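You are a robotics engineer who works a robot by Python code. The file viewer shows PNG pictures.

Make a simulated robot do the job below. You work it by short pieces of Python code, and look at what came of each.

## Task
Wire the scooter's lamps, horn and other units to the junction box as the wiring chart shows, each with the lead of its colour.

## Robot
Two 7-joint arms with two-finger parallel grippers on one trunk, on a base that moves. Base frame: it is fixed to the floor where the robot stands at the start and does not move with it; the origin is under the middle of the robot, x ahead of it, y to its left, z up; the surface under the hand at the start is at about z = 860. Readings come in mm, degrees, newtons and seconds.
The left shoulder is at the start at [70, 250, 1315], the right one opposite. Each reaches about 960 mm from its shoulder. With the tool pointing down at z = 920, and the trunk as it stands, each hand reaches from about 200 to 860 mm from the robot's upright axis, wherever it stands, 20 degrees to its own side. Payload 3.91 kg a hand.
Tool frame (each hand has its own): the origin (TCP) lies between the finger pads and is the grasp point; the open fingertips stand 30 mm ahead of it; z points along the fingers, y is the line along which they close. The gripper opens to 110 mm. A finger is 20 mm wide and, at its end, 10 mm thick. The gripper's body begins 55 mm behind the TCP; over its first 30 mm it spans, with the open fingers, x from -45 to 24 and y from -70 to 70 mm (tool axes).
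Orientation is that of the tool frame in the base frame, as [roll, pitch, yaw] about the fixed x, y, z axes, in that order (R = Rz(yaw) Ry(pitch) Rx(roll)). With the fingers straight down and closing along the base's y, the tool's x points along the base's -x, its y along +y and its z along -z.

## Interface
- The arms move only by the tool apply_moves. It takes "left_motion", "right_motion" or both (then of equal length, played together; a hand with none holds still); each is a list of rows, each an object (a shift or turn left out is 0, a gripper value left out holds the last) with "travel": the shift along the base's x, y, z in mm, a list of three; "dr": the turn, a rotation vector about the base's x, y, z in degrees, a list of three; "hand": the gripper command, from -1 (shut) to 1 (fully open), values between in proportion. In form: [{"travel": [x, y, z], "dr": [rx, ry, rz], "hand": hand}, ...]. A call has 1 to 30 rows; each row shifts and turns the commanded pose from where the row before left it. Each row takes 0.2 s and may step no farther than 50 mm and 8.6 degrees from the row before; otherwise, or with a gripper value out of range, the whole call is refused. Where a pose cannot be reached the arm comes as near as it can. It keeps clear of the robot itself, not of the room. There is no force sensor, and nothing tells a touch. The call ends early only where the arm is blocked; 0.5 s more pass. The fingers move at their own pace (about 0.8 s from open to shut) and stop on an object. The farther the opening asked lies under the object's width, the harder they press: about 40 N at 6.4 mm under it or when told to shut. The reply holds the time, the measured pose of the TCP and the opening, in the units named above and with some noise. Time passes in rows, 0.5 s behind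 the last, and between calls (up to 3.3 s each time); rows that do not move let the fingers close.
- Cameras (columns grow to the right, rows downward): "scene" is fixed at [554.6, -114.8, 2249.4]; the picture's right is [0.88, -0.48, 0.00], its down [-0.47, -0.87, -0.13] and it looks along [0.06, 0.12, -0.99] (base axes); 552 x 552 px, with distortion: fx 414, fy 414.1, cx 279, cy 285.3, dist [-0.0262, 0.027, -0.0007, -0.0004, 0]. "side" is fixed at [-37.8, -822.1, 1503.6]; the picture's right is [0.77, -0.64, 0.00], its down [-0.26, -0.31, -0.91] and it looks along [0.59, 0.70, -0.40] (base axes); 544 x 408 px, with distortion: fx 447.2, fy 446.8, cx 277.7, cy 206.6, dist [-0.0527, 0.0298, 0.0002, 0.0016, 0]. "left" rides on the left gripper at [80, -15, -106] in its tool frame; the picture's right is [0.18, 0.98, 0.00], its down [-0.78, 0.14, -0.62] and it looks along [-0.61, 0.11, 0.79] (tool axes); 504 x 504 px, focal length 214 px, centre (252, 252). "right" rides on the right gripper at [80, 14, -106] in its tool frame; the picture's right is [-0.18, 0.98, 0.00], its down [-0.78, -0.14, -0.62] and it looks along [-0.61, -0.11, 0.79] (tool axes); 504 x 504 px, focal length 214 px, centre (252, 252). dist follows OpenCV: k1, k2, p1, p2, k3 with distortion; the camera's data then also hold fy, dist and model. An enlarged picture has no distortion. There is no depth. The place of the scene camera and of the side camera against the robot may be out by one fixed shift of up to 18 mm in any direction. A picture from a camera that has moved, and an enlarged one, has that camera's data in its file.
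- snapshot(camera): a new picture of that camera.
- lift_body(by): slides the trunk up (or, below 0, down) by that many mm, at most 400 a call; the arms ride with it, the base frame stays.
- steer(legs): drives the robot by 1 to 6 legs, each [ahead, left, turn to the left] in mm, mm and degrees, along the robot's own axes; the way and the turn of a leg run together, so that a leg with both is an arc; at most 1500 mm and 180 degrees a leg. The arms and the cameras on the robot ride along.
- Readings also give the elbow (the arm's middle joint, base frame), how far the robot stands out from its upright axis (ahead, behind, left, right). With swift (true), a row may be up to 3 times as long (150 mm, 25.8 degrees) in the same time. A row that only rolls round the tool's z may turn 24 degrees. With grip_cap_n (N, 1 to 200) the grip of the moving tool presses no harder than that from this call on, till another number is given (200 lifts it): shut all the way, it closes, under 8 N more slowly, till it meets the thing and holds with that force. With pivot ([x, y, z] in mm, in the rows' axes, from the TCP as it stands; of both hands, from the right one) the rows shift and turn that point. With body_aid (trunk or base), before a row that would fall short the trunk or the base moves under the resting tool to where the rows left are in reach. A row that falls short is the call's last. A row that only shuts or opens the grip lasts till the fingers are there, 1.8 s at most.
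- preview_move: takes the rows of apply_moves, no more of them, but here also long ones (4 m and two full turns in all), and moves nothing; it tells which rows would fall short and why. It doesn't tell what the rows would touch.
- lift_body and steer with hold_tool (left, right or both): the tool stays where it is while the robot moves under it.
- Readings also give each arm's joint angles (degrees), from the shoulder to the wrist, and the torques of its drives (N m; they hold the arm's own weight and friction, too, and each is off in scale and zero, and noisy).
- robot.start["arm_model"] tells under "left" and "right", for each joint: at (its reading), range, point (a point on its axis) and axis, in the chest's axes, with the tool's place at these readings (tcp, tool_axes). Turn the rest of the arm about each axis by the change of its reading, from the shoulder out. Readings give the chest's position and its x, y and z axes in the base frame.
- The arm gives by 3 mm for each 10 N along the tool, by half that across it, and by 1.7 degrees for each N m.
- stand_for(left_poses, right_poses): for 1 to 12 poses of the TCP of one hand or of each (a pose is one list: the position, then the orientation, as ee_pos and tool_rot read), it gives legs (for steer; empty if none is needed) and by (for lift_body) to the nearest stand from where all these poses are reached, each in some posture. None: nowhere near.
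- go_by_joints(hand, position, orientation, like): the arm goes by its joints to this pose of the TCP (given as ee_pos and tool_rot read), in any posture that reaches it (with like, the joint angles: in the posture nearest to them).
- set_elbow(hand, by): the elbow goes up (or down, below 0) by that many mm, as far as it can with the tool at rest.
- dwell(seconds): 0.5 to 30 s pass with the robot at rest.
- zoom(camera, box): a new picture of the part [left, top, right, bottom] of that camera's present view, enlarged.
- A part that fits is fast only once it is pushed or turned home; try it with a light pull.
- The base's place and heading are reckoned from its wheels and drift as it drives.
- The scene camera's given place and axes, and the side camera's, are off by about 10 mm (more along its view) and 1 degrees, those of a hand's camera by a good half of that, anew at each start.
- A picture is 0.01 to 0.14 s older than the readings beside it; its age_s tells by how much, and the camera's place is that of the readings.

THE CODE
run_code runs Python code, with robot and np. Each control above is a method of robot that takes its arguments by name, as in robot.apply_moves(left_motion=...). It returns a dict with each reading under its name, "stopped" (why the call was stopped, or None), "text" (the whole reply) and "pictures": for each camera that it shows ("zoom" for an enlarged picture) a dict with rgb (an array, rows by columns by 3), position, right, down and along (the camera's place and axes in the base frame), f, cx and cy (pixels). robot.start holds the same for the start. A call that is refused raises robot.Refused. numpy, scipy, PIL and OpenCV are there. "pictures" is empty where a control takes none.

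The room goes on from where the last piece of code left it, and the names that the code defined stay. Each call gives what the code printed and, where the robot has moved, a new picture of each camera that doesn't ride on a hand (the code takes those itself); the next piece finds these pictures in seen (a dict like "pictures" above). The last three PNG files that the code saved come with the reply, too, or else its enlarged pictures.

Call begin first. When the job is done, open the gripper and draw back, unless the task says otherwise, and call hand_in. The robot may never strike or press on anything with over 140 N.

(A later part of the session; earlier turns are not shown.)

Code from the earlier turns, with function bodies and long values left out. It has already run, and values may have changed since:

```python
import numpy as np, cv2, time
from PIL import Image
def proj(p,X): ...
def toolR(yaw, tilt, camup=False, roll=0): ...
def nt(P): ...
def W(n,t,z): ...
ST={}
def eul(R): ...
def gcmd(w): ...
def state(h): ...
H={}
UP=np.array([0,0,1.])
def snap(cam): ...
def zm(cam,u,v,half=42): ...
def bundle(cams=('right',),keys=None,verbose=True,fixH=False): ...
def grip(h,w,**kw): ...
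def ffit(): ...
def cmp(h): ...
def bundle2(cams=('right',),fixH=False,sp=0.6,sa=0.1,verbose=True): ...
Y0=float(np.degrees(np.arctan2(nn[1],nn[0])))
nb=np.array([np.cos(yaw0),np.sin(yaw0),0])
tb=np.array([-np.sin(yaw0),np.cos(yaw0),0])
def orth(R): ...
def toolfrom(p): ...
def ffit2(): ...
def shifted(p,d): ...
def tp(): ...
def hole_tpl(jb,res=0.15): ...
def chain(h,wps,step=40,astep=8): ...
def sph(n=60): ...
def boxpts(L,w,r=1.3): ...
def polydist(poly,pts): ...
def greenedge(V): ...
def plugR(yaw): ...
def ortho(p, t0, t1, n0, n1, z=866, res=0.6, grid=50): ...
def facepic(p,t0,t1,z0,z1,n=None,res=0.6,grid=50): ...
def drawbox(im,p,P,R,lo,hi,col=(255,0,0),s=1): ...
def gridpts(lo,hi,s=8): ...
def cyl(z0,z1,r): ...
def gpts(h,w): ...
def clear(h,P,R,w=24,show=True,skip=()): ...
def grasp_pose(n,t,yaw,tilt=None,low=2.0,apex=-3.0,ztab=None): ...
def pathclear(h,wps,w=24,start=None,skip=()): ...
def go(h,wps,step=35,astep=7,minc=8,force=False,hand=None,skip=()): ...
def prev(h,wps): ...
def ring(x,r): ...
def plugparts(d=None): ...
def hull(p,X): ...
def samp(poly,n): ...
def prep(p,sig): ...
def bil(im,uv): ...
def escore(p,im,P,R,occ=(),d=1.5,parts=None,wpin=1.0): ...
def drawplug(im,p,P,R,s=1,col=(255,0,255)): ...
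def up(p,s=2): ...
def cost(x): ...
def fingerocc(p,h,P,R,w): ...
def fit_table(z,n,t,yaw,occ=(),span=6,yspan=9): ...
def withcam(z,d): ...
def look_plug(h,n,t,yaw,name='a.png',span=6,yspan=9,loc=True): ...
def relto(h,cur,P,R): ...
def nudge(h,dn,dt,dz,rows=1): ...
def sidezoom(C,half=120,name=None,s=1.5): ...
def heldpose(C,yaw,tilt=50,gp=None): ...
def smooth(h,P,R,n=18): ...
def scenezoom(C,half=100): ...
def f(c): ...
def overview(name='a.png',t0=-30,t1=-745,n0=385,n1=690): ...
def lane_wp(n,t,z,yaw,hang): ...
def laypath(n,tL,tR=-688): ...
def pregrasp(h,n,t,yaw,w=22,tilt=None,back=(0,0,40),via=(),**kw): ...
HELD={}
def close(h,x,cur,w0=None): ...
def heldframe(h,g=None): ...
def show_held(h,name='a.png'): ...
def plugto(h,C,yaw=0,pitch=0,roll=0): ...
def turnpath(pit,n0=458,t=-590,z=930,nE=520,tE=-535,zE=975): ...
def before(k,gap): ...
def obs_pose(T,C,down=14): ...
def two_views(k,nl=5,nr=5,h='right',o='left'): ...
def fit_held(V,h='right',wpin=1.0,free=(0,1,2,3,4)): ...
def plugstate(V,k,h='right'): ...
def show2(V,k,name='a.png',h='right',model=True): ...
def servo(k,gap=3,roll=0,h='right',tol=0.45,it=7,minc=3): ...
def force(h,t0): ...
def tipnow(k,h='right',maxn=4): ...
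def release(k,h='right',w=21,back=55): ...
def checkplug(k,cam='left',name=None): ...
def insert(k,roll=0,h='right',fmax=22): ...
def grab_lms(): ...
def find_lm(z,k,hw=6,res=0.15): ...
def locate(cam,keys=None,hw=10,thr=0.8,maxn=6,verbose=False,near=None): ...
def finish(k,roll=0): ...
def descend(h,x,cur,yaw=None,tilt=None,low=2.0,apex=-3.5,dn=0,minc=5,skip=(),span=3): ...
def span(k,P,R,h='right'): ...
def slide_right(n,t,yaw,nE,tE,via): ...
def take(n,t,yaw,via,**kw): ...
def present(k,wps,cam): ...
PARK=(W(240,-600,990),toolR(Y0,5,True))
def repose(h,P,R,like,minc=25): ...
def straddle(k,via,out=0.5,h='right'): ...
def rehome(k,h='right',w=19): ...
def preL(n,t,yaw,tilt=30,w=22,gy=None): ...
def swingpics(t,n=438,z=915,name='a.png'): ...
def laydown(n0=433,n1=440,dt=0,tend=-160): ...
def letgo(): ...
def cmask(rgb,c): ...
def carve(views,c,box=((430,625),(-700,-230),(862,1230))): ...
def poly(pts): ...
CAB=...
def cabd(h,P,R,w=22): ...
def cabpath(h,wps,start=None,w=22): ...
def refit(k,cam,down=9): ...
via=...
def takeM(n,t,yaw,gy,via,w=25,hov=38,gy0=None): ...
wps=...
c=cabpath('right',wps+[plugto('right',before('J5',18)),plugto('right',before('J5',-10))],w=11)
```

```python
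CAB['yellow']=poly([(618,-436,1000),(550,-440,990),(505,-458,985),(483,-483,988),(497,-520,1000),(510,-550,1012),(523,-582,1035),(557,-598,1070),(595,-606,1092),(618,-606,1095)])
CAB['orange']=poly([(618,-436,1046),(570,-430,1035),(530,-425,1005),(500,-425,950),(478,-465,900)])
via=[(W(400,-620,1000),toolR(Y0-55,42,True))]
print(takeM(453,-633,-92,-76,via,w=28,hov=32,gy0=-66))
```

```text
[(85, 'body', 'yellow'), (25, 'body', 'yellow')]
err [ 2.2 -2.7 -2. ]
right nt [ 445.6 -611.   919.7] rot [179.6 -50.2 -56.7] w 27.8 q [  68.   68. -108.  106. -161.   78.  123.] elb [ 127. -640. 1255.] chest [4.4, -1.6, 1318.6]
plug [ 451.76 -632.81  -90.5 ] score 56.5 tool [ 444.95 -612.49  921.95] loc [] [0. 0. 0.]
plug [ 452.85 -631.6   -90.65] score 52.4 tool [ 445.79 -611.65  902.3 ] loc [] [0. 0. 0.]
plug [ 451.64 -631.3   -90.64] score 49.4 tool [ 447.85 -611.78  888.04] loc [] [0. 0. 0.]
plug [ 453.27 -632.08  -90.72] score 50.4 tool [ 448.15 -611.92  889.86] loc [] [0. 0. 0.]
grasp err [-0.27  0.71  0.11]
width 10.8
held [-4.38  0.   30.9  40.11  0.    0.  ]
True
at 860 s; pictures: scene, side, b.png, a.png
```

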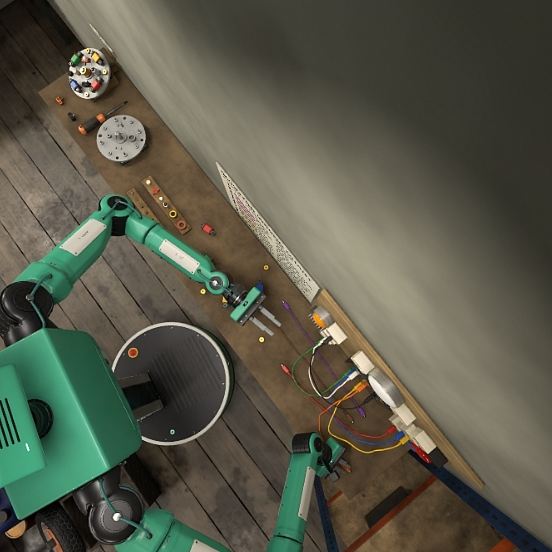

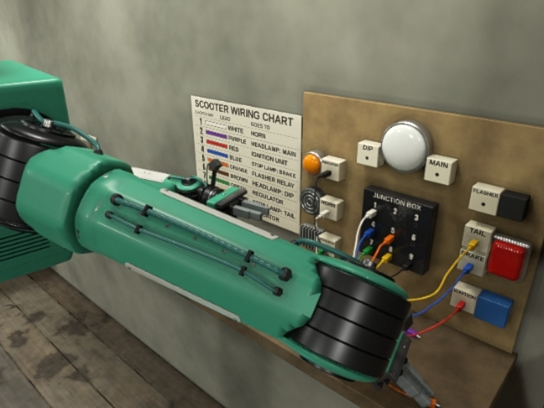

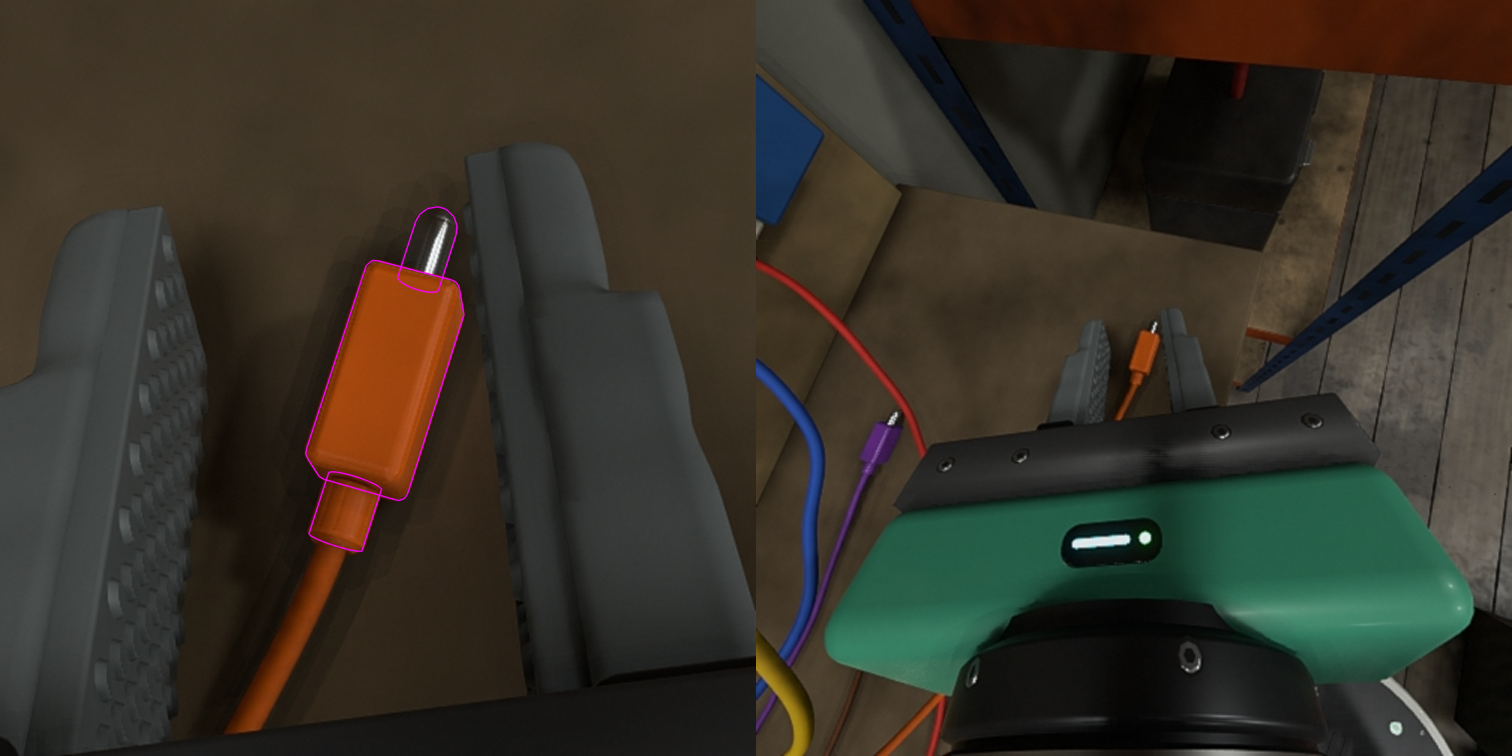

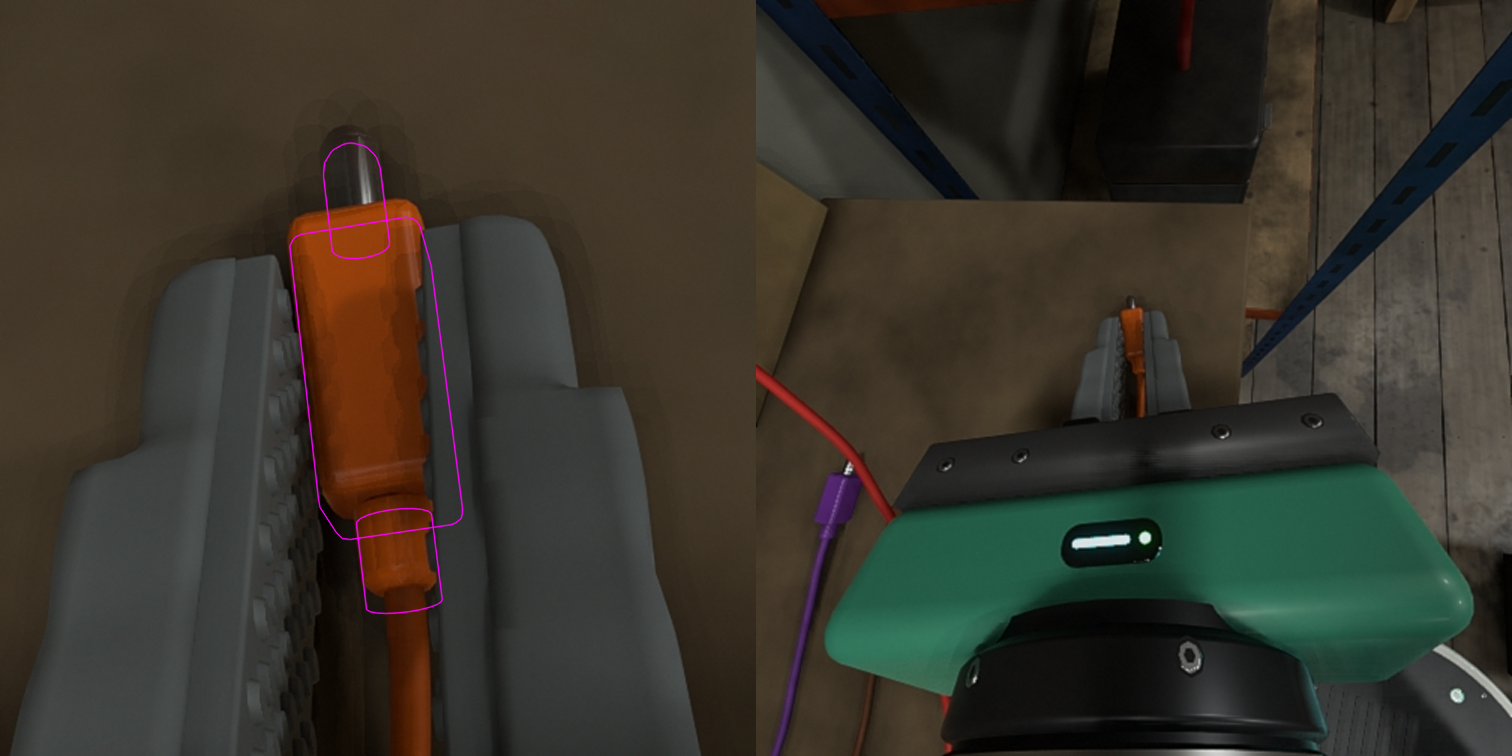

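```python
g,Rp=heldframe('right'); HELD['right'][:3]=g+Rp[:,0]*1.5
del CAB['orange']
wps=[plugto('right',W(432,-605,900),-58),plugto('right',W(415,-565,970),-45,-8),plugto('right',W(420,-550,1080),-30,-12),plugto('right',W(490,-580,1160),-10,-6),plugto('right',W(570,-603,1178),0)]
c=cabpath('right',wps+[plugto('right',before('FLA',18))],w=11); print(c,[span('J5',*w) for w in wps])
if min(c)[0]>7:
    print(present('FLA',wps,W(530,-70,1225))); overview('a.png')
```

```text
[(22, 'body', 'yellow'), (44, 'body', 'yellow'), (73, 'fing', 'yellow'), (107, 'fing', 'yellow'), (88, 'fing', 'yellow'), (77, 'fing', 'yellow')] [320, 292, 285, 283, 273]
err [-3.9 -1.4  1. ]
right nt [ 584.7 -607.5 1198.7] rot [-179.7  -50.     9. ] w 10.8 q [ 101.   78. -103.   98. -102.   39.   18.] elb [  68. -657. 1333.] chest [4.7, -2.8, 1321.8]
True
left nt [ 531.4 -182.8 1157.2] rot [ -0.7 -86.2 109.6] w 23.7 q [ 60.  31. -80. 109. -46.  -4. -71.] elb [ 442.  372. 1139.] chest [3.8, -1.2, 1314.7]
held [-3.41  0.   32.04 40.11  0.    0.  ] -> [-3.61  0.04 32.97 40.38  0.08  0.  ] 82.1
tip [-21.62  -2.05   1.66] -0.08 0.26 loc ['FLA', 'aFLA', 'bFLA', 'aTAIL', 'bTAIL'] ['FLA', 'aFLA', 'bFLA', 'bTAIL', 'MAIN']
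True
at 868 s; pictures: scene, side, b.png, c.png, a.png
```

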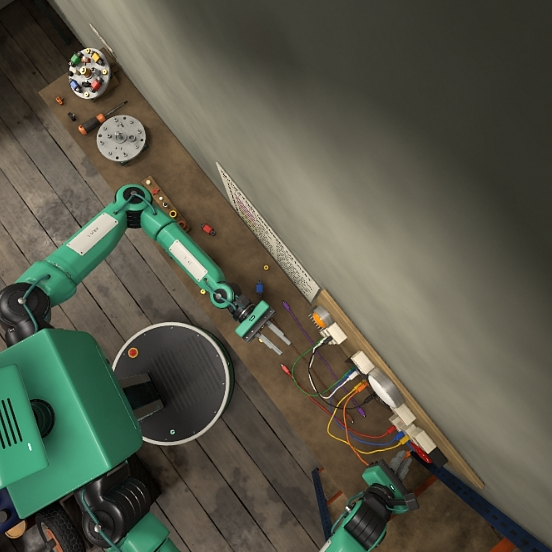

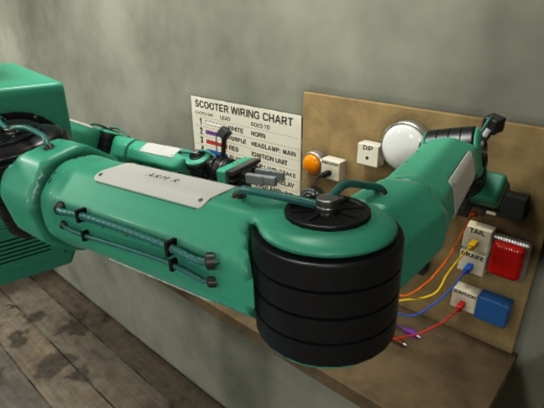

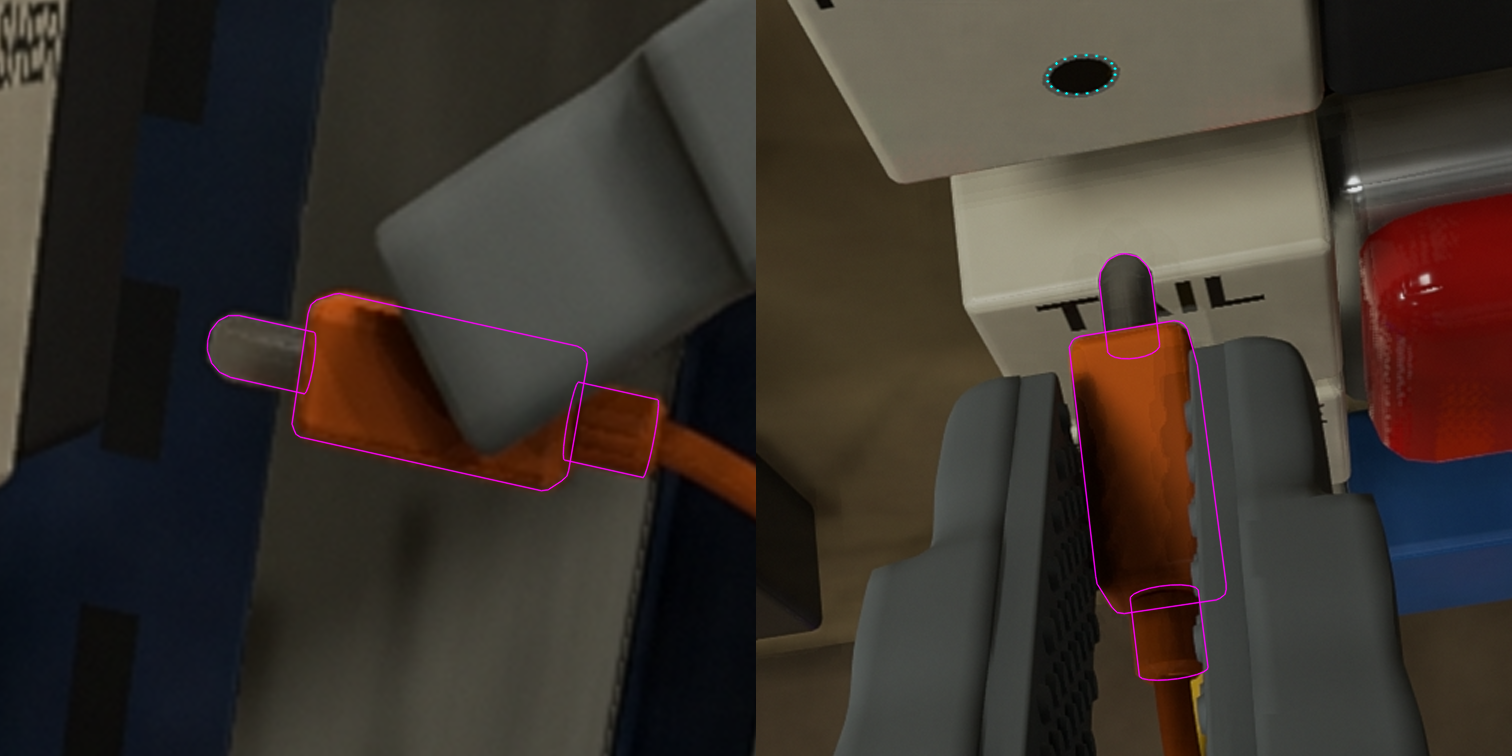

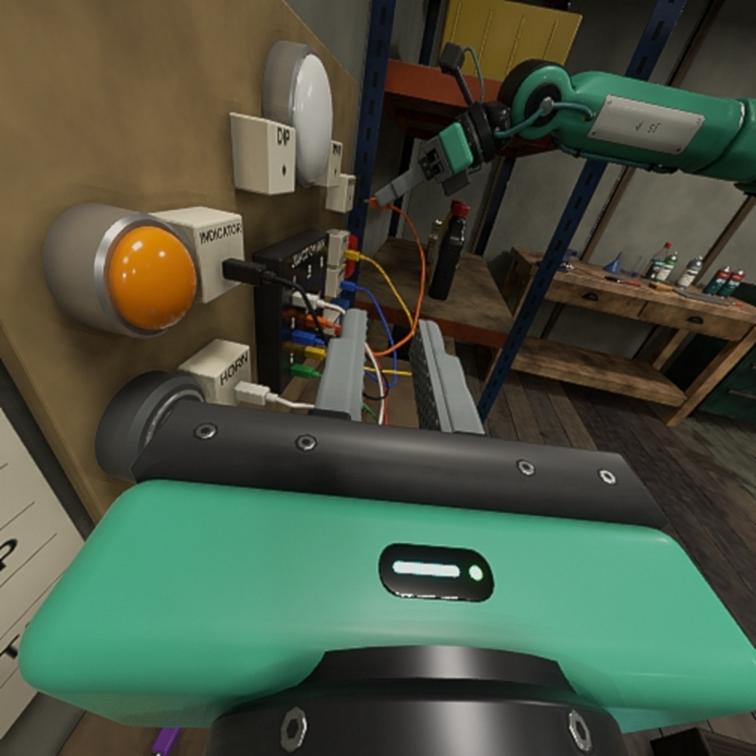

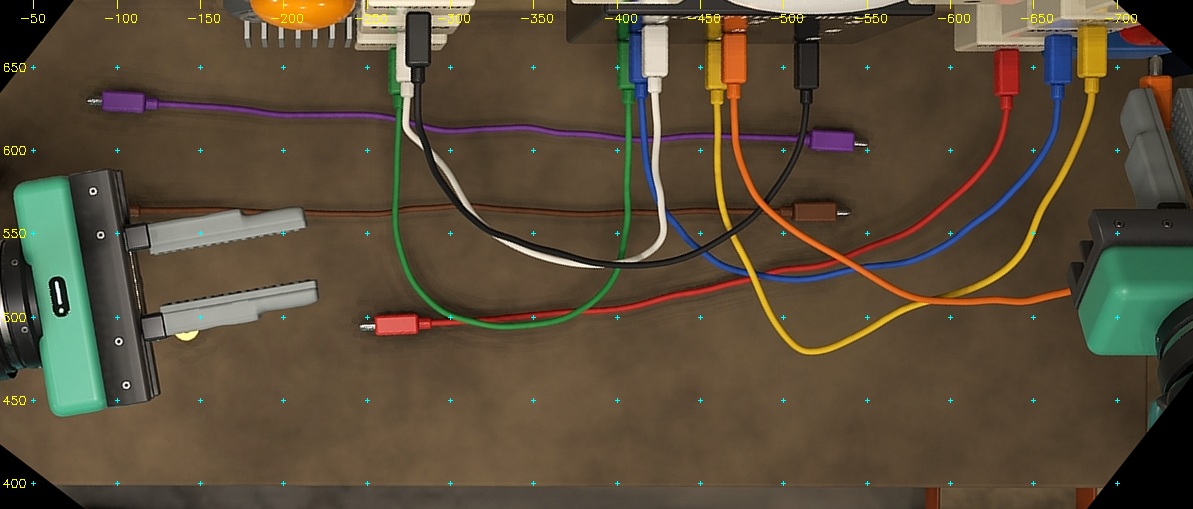

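```python
if finish('FLA'):
    print(go('right',[(W(450,-600,1230),toolR(Y0,40,True)),(W(320,-600,1110),toolR(Y0,20,True)),PARK])); overview('c.png')
```

```text
servo [-21.79  -2.07   1.91] -0.06 0.27 ['FLA', 'aFLA', 'bFLA', 'bTAIL']
  servo [-2.3  -0.07 -0.1 ] -0.08 0.36 ['FLA', 'aFLA', 'bFLA', 'MAIN']
  servo [-4.29 -0.   -0.55] -0.07 0.35 ['FLA', 'aFLA', 'bFLA', 'MAIN']
  near [-1.96  0.12 -0.93] ['FLA', 'aFLA', 'bFLA', 'MAIN']
  near [-1.04 -0.53 -0.25] ['FLA', 'aFLA', 'bFLA', 'MAIN']
  near [0.3  0.12 0.07] ['aFLA', 'bFLA', 'MAIN', 'bMAIN']
  push [1.58 0.09 0.14] -0.0 0.2 F [2.  0.2 0.9] 4
  push [2.91 0.06 0.17] -0.0 0.0 F [ 4.  -0.8  1.6] 4
  push [4.36 0.05 0.17] -0.1 -0.1 F [ 6.3 -1.4  1.9] 4
  push [5.65 0.09 0.03] -0.0 -0.3 F [10.4 -1.6  1.9] 4
  push [9.58 0.07 0.04] -0.0 -0.2 F [ 8.6 -1.   2. ] 4
  home [9.63 0.06 0.01] F [10.8 -0.6  2. ]
  pull [9.65 0.05 0.15] F [-3.1  1.1  1.9] back 8.9
  rest F [-0.8  0.3  1.8]
OK True
tip [9.63 0.06 0.15] -0.06 0.33 loc ['aFLA', 'aTAIL', 'MAIN', 'bMAIN', 'aBRAKE'] ['aFLA', 'bFLA', 'MAIN', 'bMAIN', 'aMAIN']
True
at 883 s; pictures: scene, side, a.png, b.png, c.png
```

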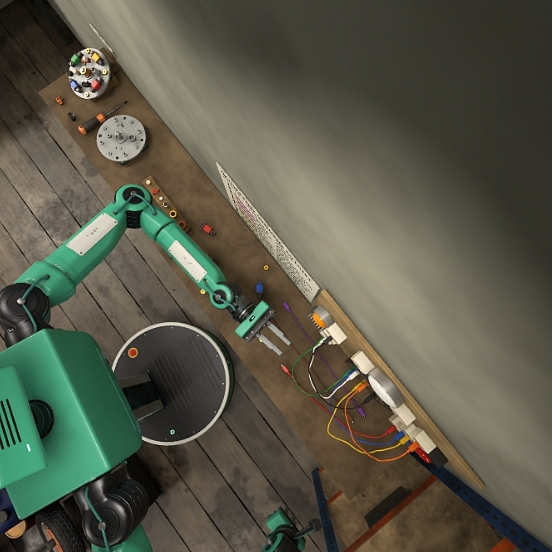

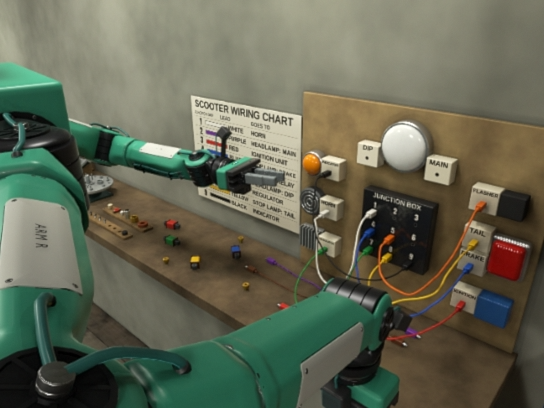

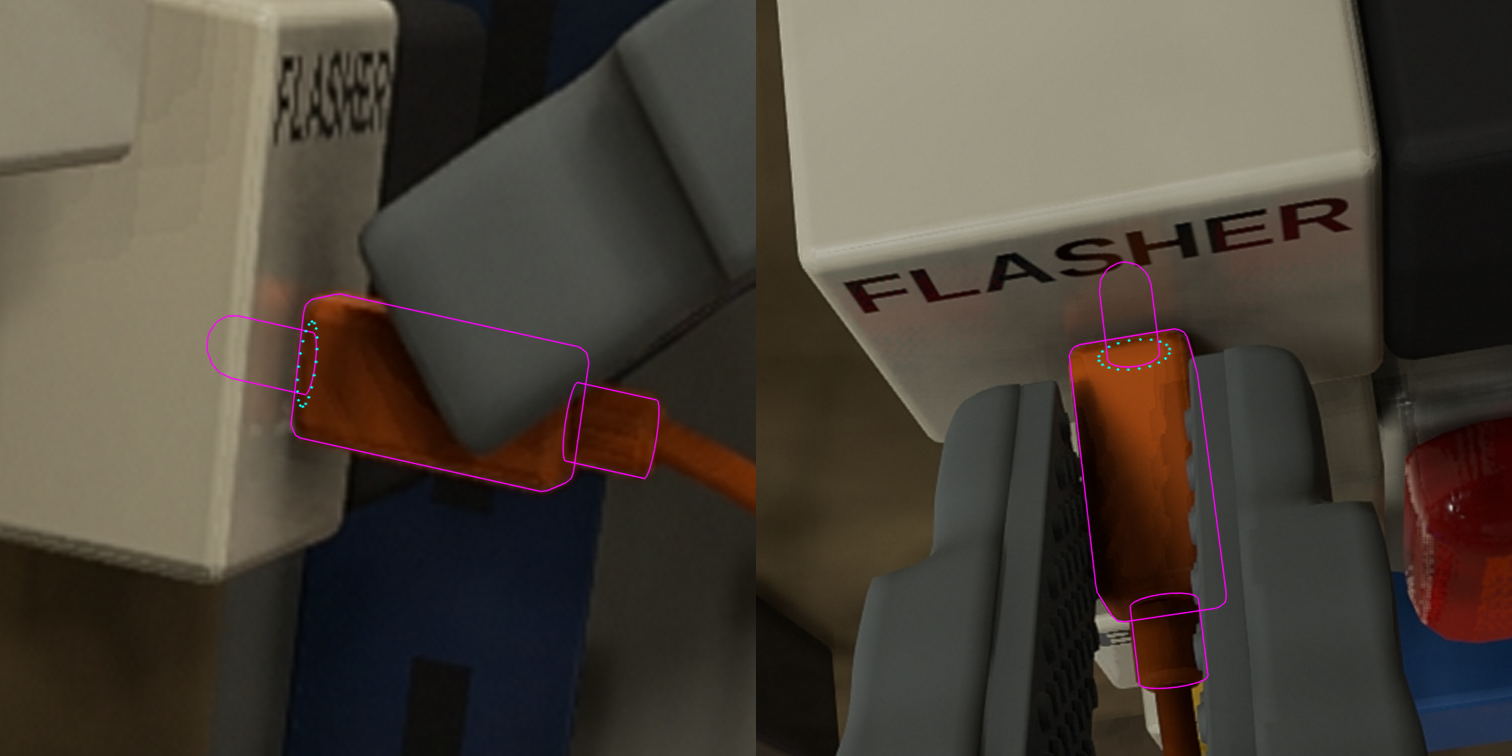

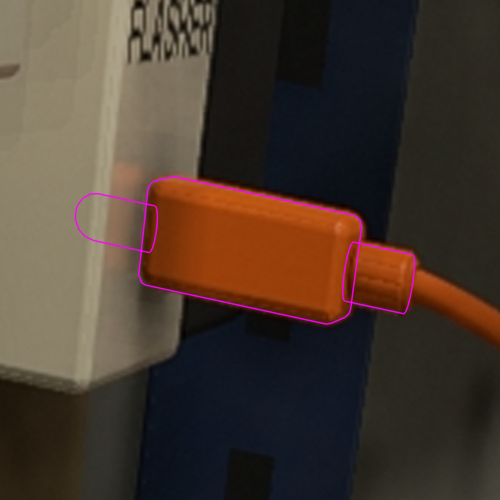

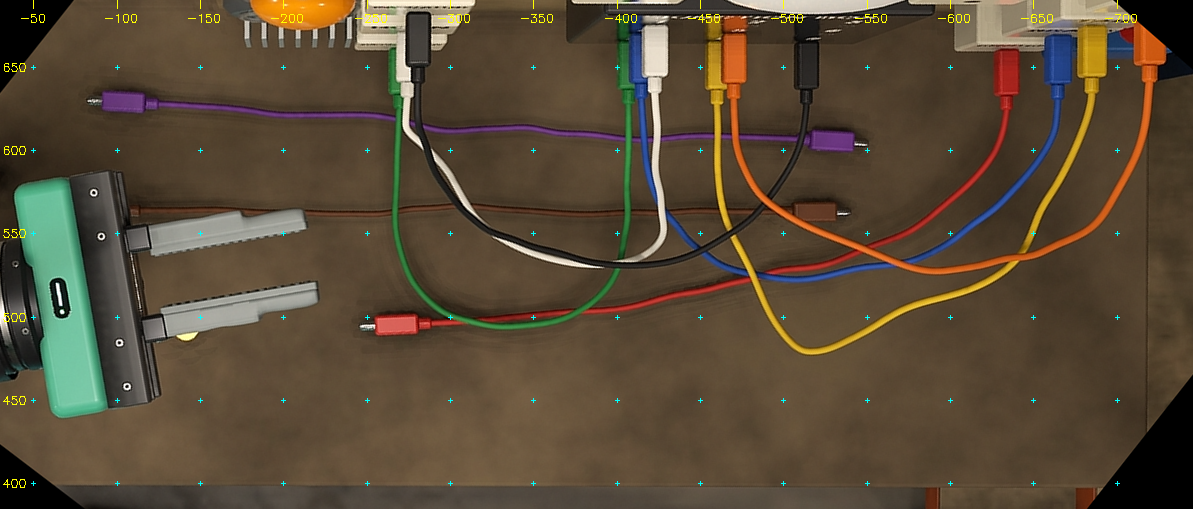

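```python
P,R=obs_pose(H['HORN'],W(530,140,1150),9); print(go('left',[(P,R)]))
print(repose('left',W(510,110,1100),toolR(Y0-88,40,True),[55,62,-70,120,-75,45,-15]))
for tilt in (30,35,40):
    Pg,Rg=grasp_pose(563,-92,-90,tilt,2,-5); print(tilt); clear('left',Pg,Rg,22)
r=preL(563,-92,90,tilt=38)
```

```text
True
repose [ 62.  65. -69. 123. -84.  56. -28.] 0.1 21 (115.4, 'wall')
left nt [ 511.4  111.5 1101.6] rot [179.9 -39.8 -78.5] w 23.7 q [ 62.  65. -68. 124. -84.  56. -28.] elb [ 329.  559. 1234.] chest [3.9, -0.7, 1313.8]
True
30
  clear {'fing': (35.8, 'trB'), 'body': (29.4, 'trB'), 'wrist': (69.5, 'wall'), 'cam': (76.8, 'HORN')}
35
  clear {'fing': (31.2, 'trB'), 'body': (22.6, 'trB'), 'wrist': (68.4, 'trB'), 'cam': (88.7, 'HORN')}
40
  clear {'fing': (26.6, 'trB'), 'body': (15.5, 'trB'), 'wrist': (58.7, 'trB'), 'cam': (98.0, 'wall')}
left nt [561.  -70.4 931.6] rot [-179.8  -37.9  -81. ] w 21.5 q [  56.   34.  -80.   97. -104.   49.  -25.] elb [ 426.  391. 1129.] chest [3.8, -1.4, 1313.8]
plug [562.2  -93.42  90.4 ] score 40.0 tool [561.54 -70.75 932.65] loc [] [0. 0. 0.]
at 889 s; pictures: scene, side, a.png
```

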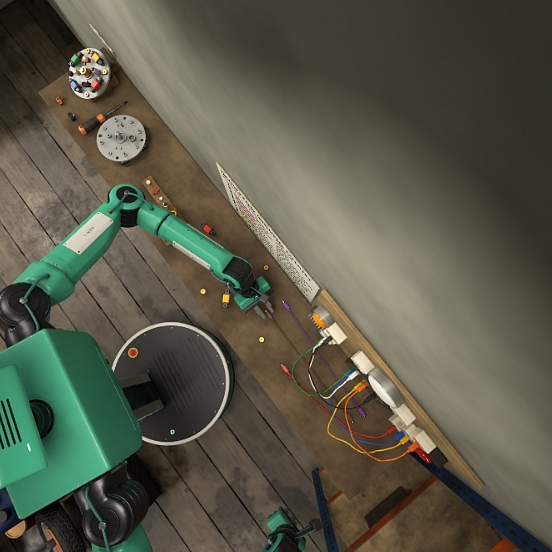

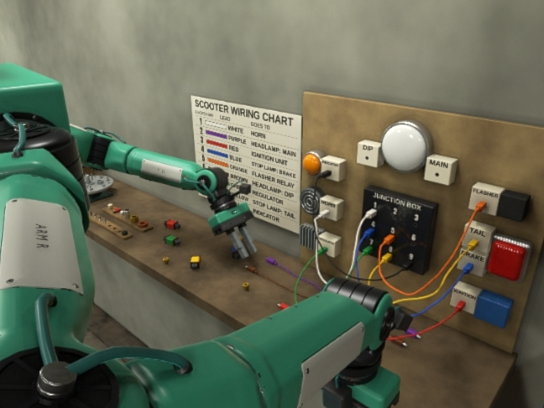

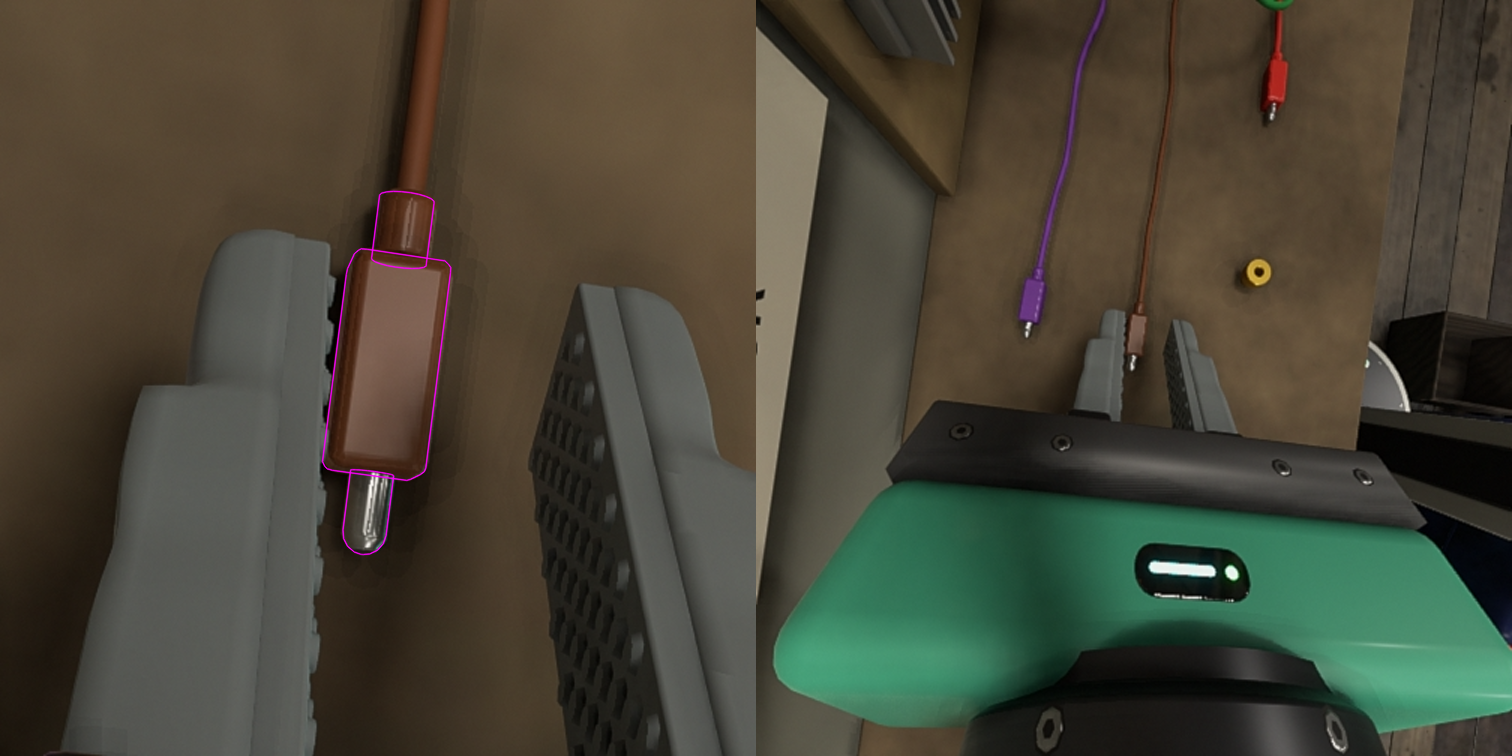

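```python
r=descend('left',*r,yaw=-90,tilt=38,low=2,apex=-5); close('left',*r); show_held('left','b.png')
if 9.8<ST['left_gripper_width']<11.6:
    wps=[plugto('left',W(561,-85,905),-90),plugto('left',W(558,-30,960),-90),plugto('left',W(555,30,1000),-90),plugto('left',W(555,90,1050),-90,-3),plugto('left',W(555,140,1100),-90,-5)]
    print(go('left',wps,step=14)); overview('c.png')
```

```text
plug [561.32 -92.47  90.16] score 51.9 tool [561.41 -76.46 902.4 ] loc [] [0. 0. 0.]
plug [561.37 -92.13  90.14] score 50.1 tool [562.78 -74.91 893.52] loc [] [0. 0. 0.]
plug [559.87 -93.83  90.06] score 47.1 tool [559.67 -78.11 893.91] loc [] [0. 0. 0.]
plug [561.91 -93.82  89.91] score 46.3 tool [561.19 -77.53 892.65] loc [] [0. 0. 0.]
grasp err [-0.71  0.7   0.05]
width 10.4
held [-3.4   0.   30.53 51.63  0.    0.  ]
True
at 901 s; pictures: scene, side, a.png, b.png, c.png
```

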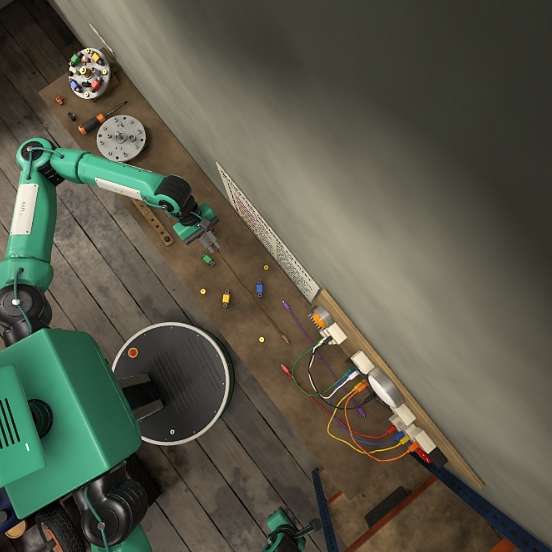

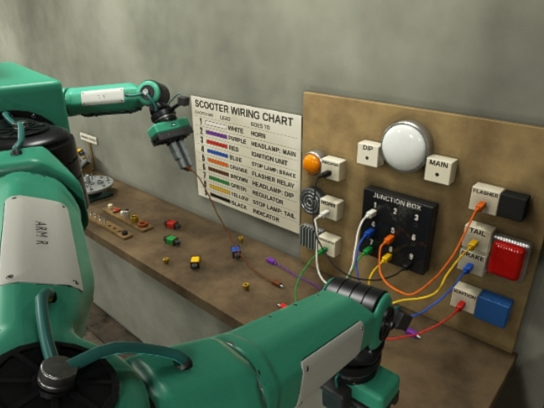

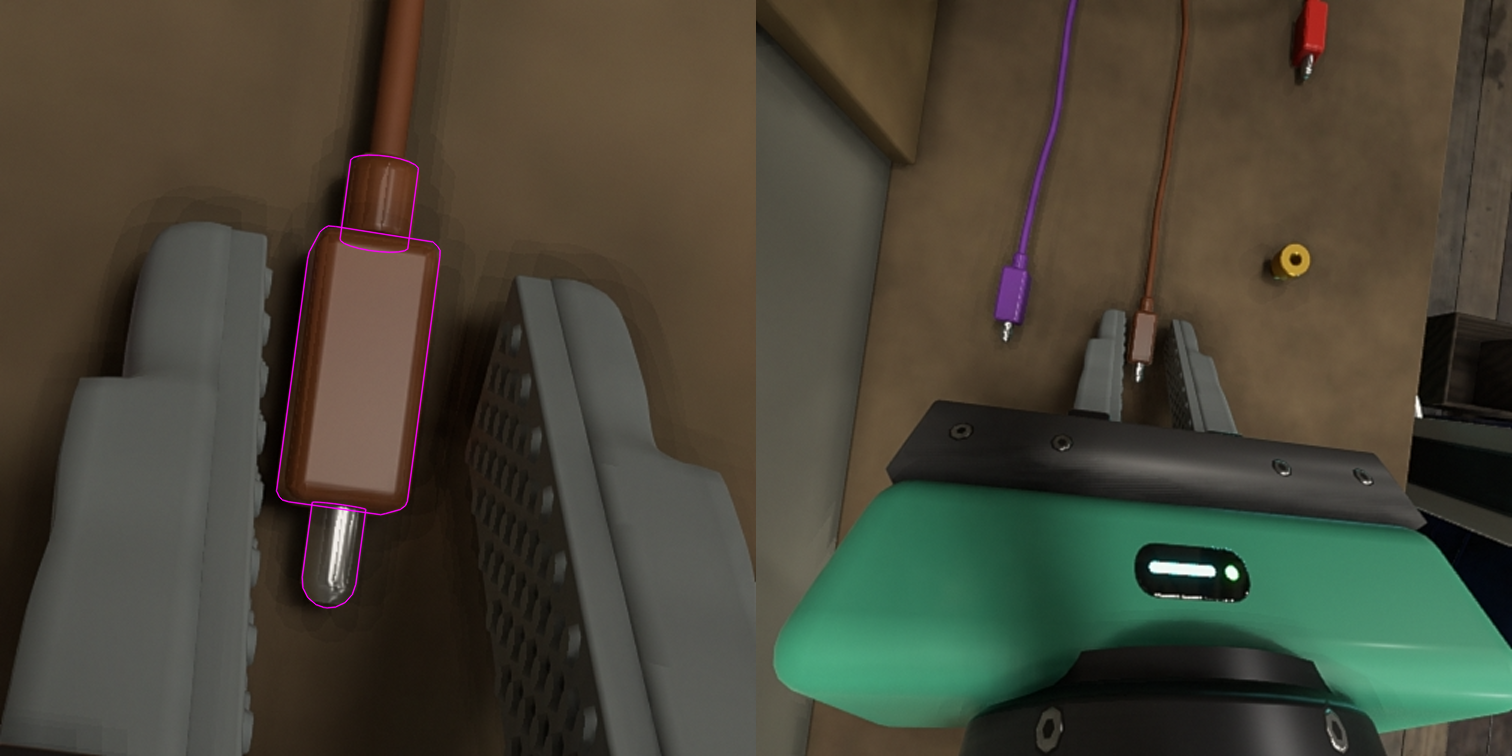

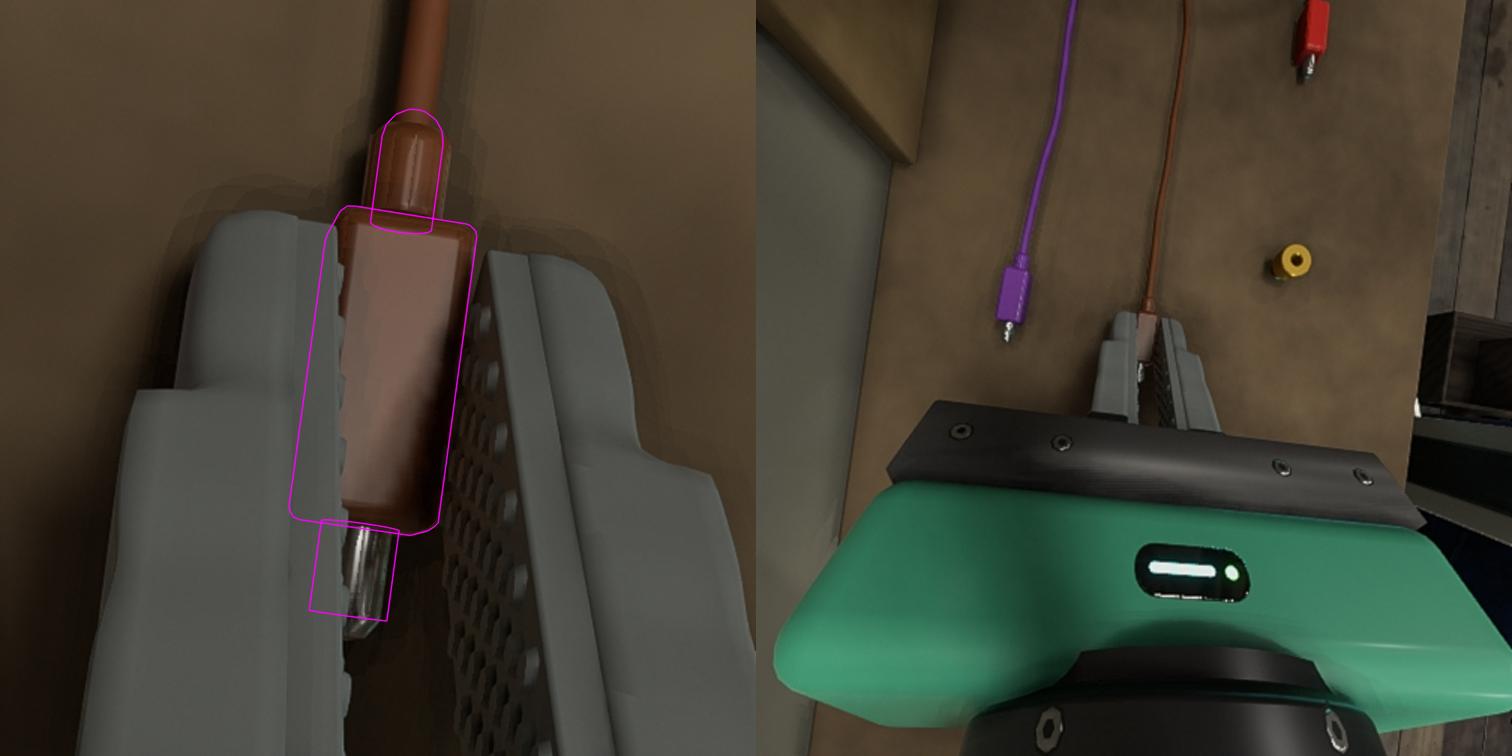

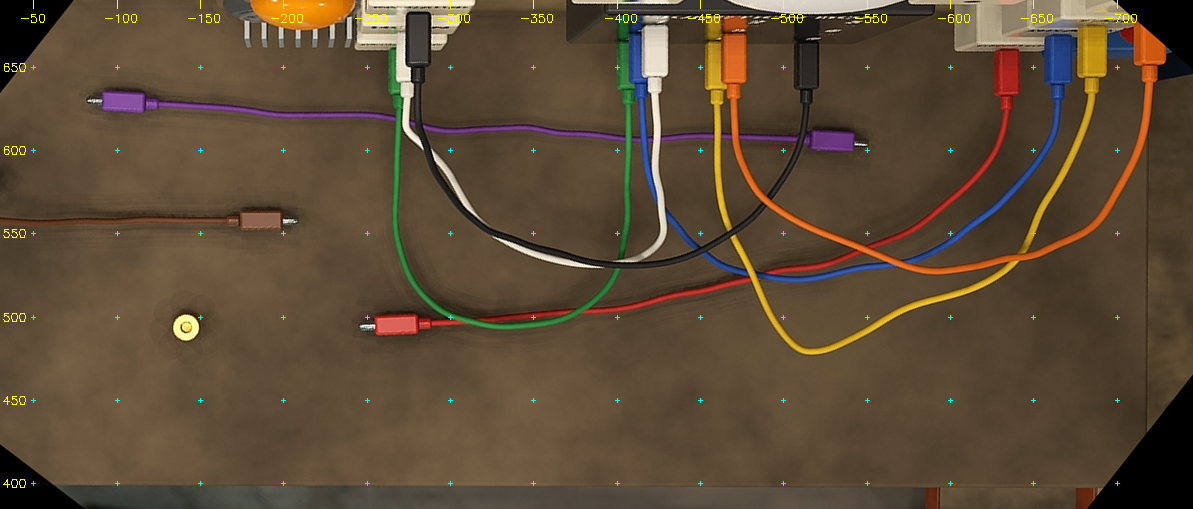

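```python
def liftcarry(n,tE=-570):
    path=[(65,1170,0),(-25,1222,6),(-105,1245,12),(-152,1250,15)]
    if not go('left',[plugto('left',W(n,t,z),-90,p) for t,z,p in path],step=25): return False
    for C,pit,k in ((W(n,-155,1285),15,14),(W(n,-155,1335),15,12),(W(432,-160,1335),18,20),(W(432,-350,1335),28,22),(W(431,tE,1315),35,22)):
        if not smooth('left',*plugto('left',C,-90,pit),n=k): return False
        if C is not None and k==12: robot.dwell(seconds=2)
    robot.dwell(seconds=6); state('left'); swingpics(-620); return True
print(liftcarry(555))
```

```text
left nt [ 431.4 -541.5 1327.9] rot [179.5 -73.6 -80.1] w 11.0 q [  86.  -23.  -73.   64. -110.   32.    9.] elb [ 436.    8. 1295.] chest [3.8, -3.4, 1311.9]
True
at 935 s; pictures: scene, side, a.png
```

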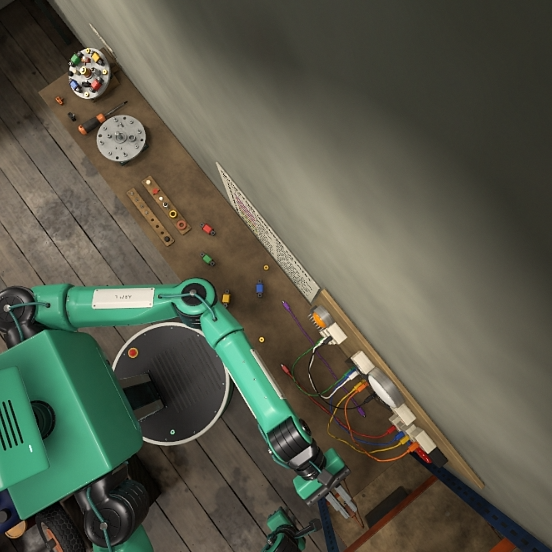

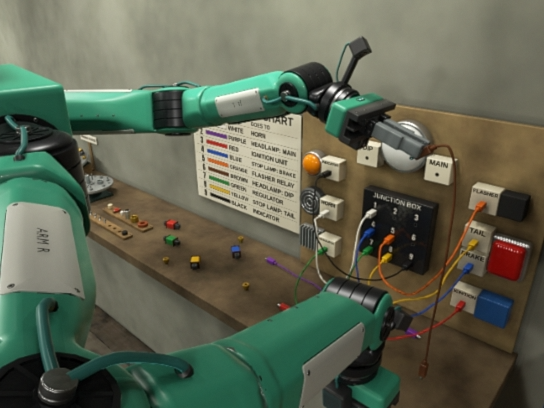

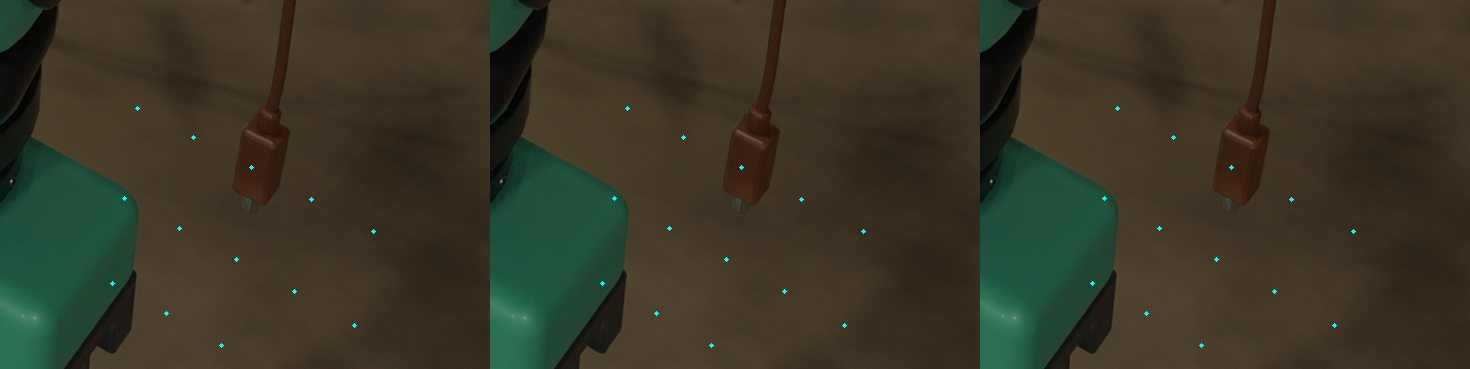

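```python
def laydown(n0=433,n1=440,dt=0,tend=-160,z0=1256):
    if not smooth('left',*plugto('left',W(n0,-555+dt,z0),-90,35),n=12): return False
    path=[(-510,z0-20,28),(-435,z0-75,20),(-345,1098,10),(-268,1003,3),(-205,920,0),(-172,888,0)]
    wps=[plugto('left',W(n0+(n1-n0)*i/5,t+dt,z),-90,p) for i,(t,z,p) in enumerate(path)]
    if not go('left',wps,step=30): return False
    if not go('left',[plugto('left',W(n1,tend+dt,872),-90,0)],step=10): return False
    p=snap('left'); P,R=toolfrom(p); c=P+R@heldframe('left')[0]; print(nt(c)); nudge('left',0,0,868.5-c[2]); return True
print(laydown(n0=433,n1=447,dt=-15,tend=-163,z0=1255)); overview('a.png')
```

```text
[ 445.64 -179.13  873.57]
True
at 944 s; pictures: scene, side, a.png
```

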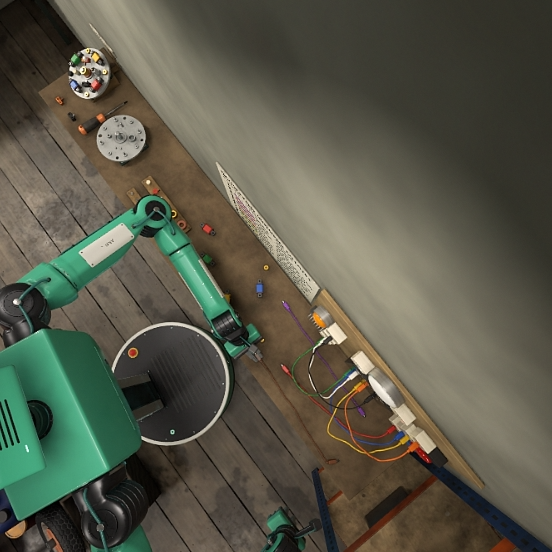

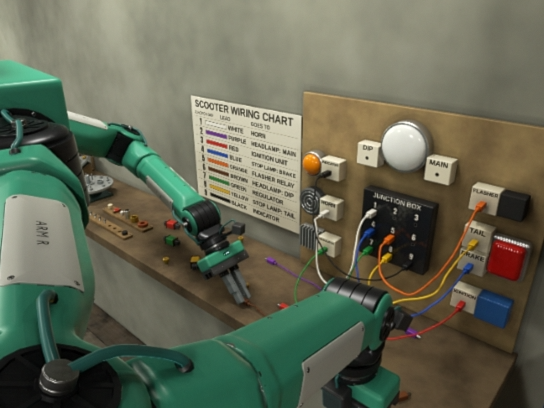

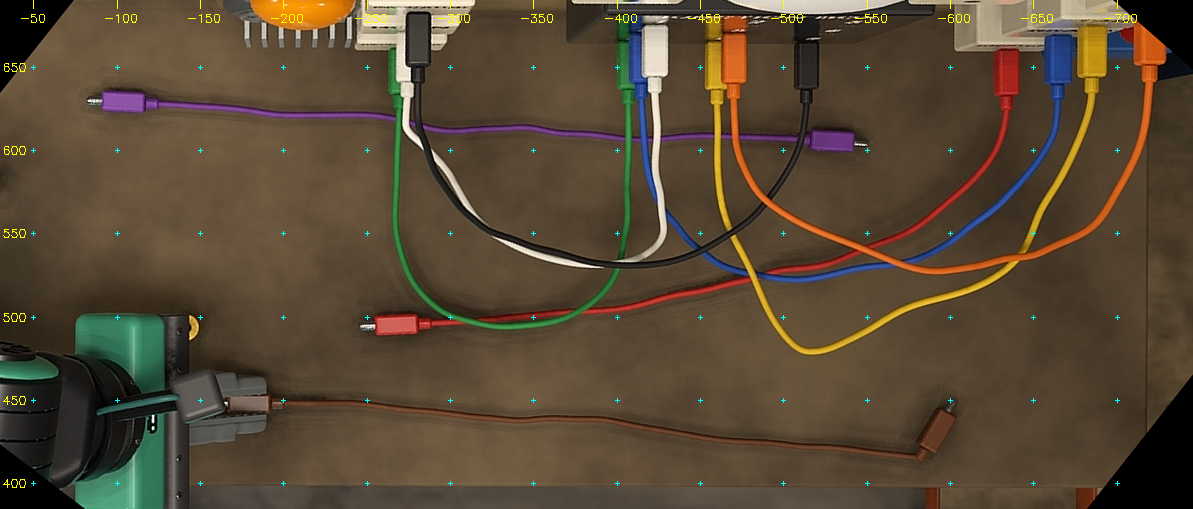

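```python
letgo(); P,R=obs_pose(H['J6'],W(510,-20,1135),5); print(go('left',[(P,R)])); state('left')
def loops(cols,rng=np.arange(-630,-260,20)):
    pl,dl,kl=locate('left',near=H['J5'],maxn=4,thr=0.72)
    zl=shifted(zm('left',*proj(pl,W(540,-480,1060)),115),dl); zs=scenezoom(W(560,-470,1050),90); zd=sidezoom(W(560,-470,1050),110)
    out=[]
    for z in (zl,zs,zd):
        im=up(z,1.2)
        for c,X in CAB.items():
            for uv in proj(z,X[:,:1]*nb+X[:,1:2]*tb+X[:,2:]*UP)[::2]*1.2: cv2.circle(im,(int(uv[0]),int(uv[1])),1,(255,0,255),-1)
        out.append(im)
    hh=max(i.shape[0] for i in out); Image.fromarray(np.hstack([np.pad(i,((0,hh-i.shape[0]),(0,0),(0,0))) for i in out])).save('c.png')
    for c in cols:
        g=carve([zl,zs,zd],c); print(c,len(g),[(int(t),*np.median(g[np.abs(g[:,1]-t)<5],0)[[0,2]].astype(int).tolist()) for t in rng if (np.abs(g[:,1]-t)<5).any()])
CAB['orange']=poly([(618,-436,1046),(575,-442,1035),(548,-480,1022),(527,-540,1035),(540,-580,1085),(565,-602,1140),(595,-606,1168),(618,-606,1174)])
loops(['orange','yellow'])
print(takeM(432,-592,-30,-30,[(W(370,-580,990),toolR(Y0-25,42,True))],w=22))
```

```text
True
True
err [-2.5 -1.4 -3.2]
True
left nt [ 513.2 -124.1 1044.2] rot [178.2 -84.4 -64.9] w 24.5 q [  42.   36.  -72.  111. -142.    7.   13.] elb [ 369.  416. 1072.] chest [3.9, -1.4, 1313.2]
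orange 671 [(-610, 592, 1162), (-590, 541, 1081), (-570, 532, 1048), (-550, 529, 1021), (-530, 532, 1006), (-510, 541, 1003), (-490, 547, 1003), (-470, 562, 1003), (-450, 572, 1012), (-430, 619, 1048)]
yellow 470 [(-610, 617, 1096), (-590, 553, 1054), (-570, 520, 1024), (-550, 511, 1015), (-530, 502, 1006), (-450, 538, 991), (-430, 613, 1000)]
[(110, 'fing', 'yellow'), (74, 'body', 'yellow')]
right nt [ 408.6 -580.9  927.2] rot [179.6 -50.1 -20.8] w 21.8 q [-66. 139.  -8. 117. -12. -57. -13.] elb [ 263. -569. 1418.] chest [4.6, -1.5, 1311.3]
plug [ 432.38 -592.15  -30.99] score 34.3 tool [ 408.57 -582.43  929.96] loc [] [0. 0. 0.]
PREVIEW right hand would fall short: row 2, 3 (row 2: joint 1 at its end (1 is at the shoulder); short by 10.0 mm and 0.0 degrees; another posture of the arm reaches the last pose; with body_aid the robot looks for a place from which the rows are in reach)
False
at 957 s; pictures: scene, side, c.png, b.png
```

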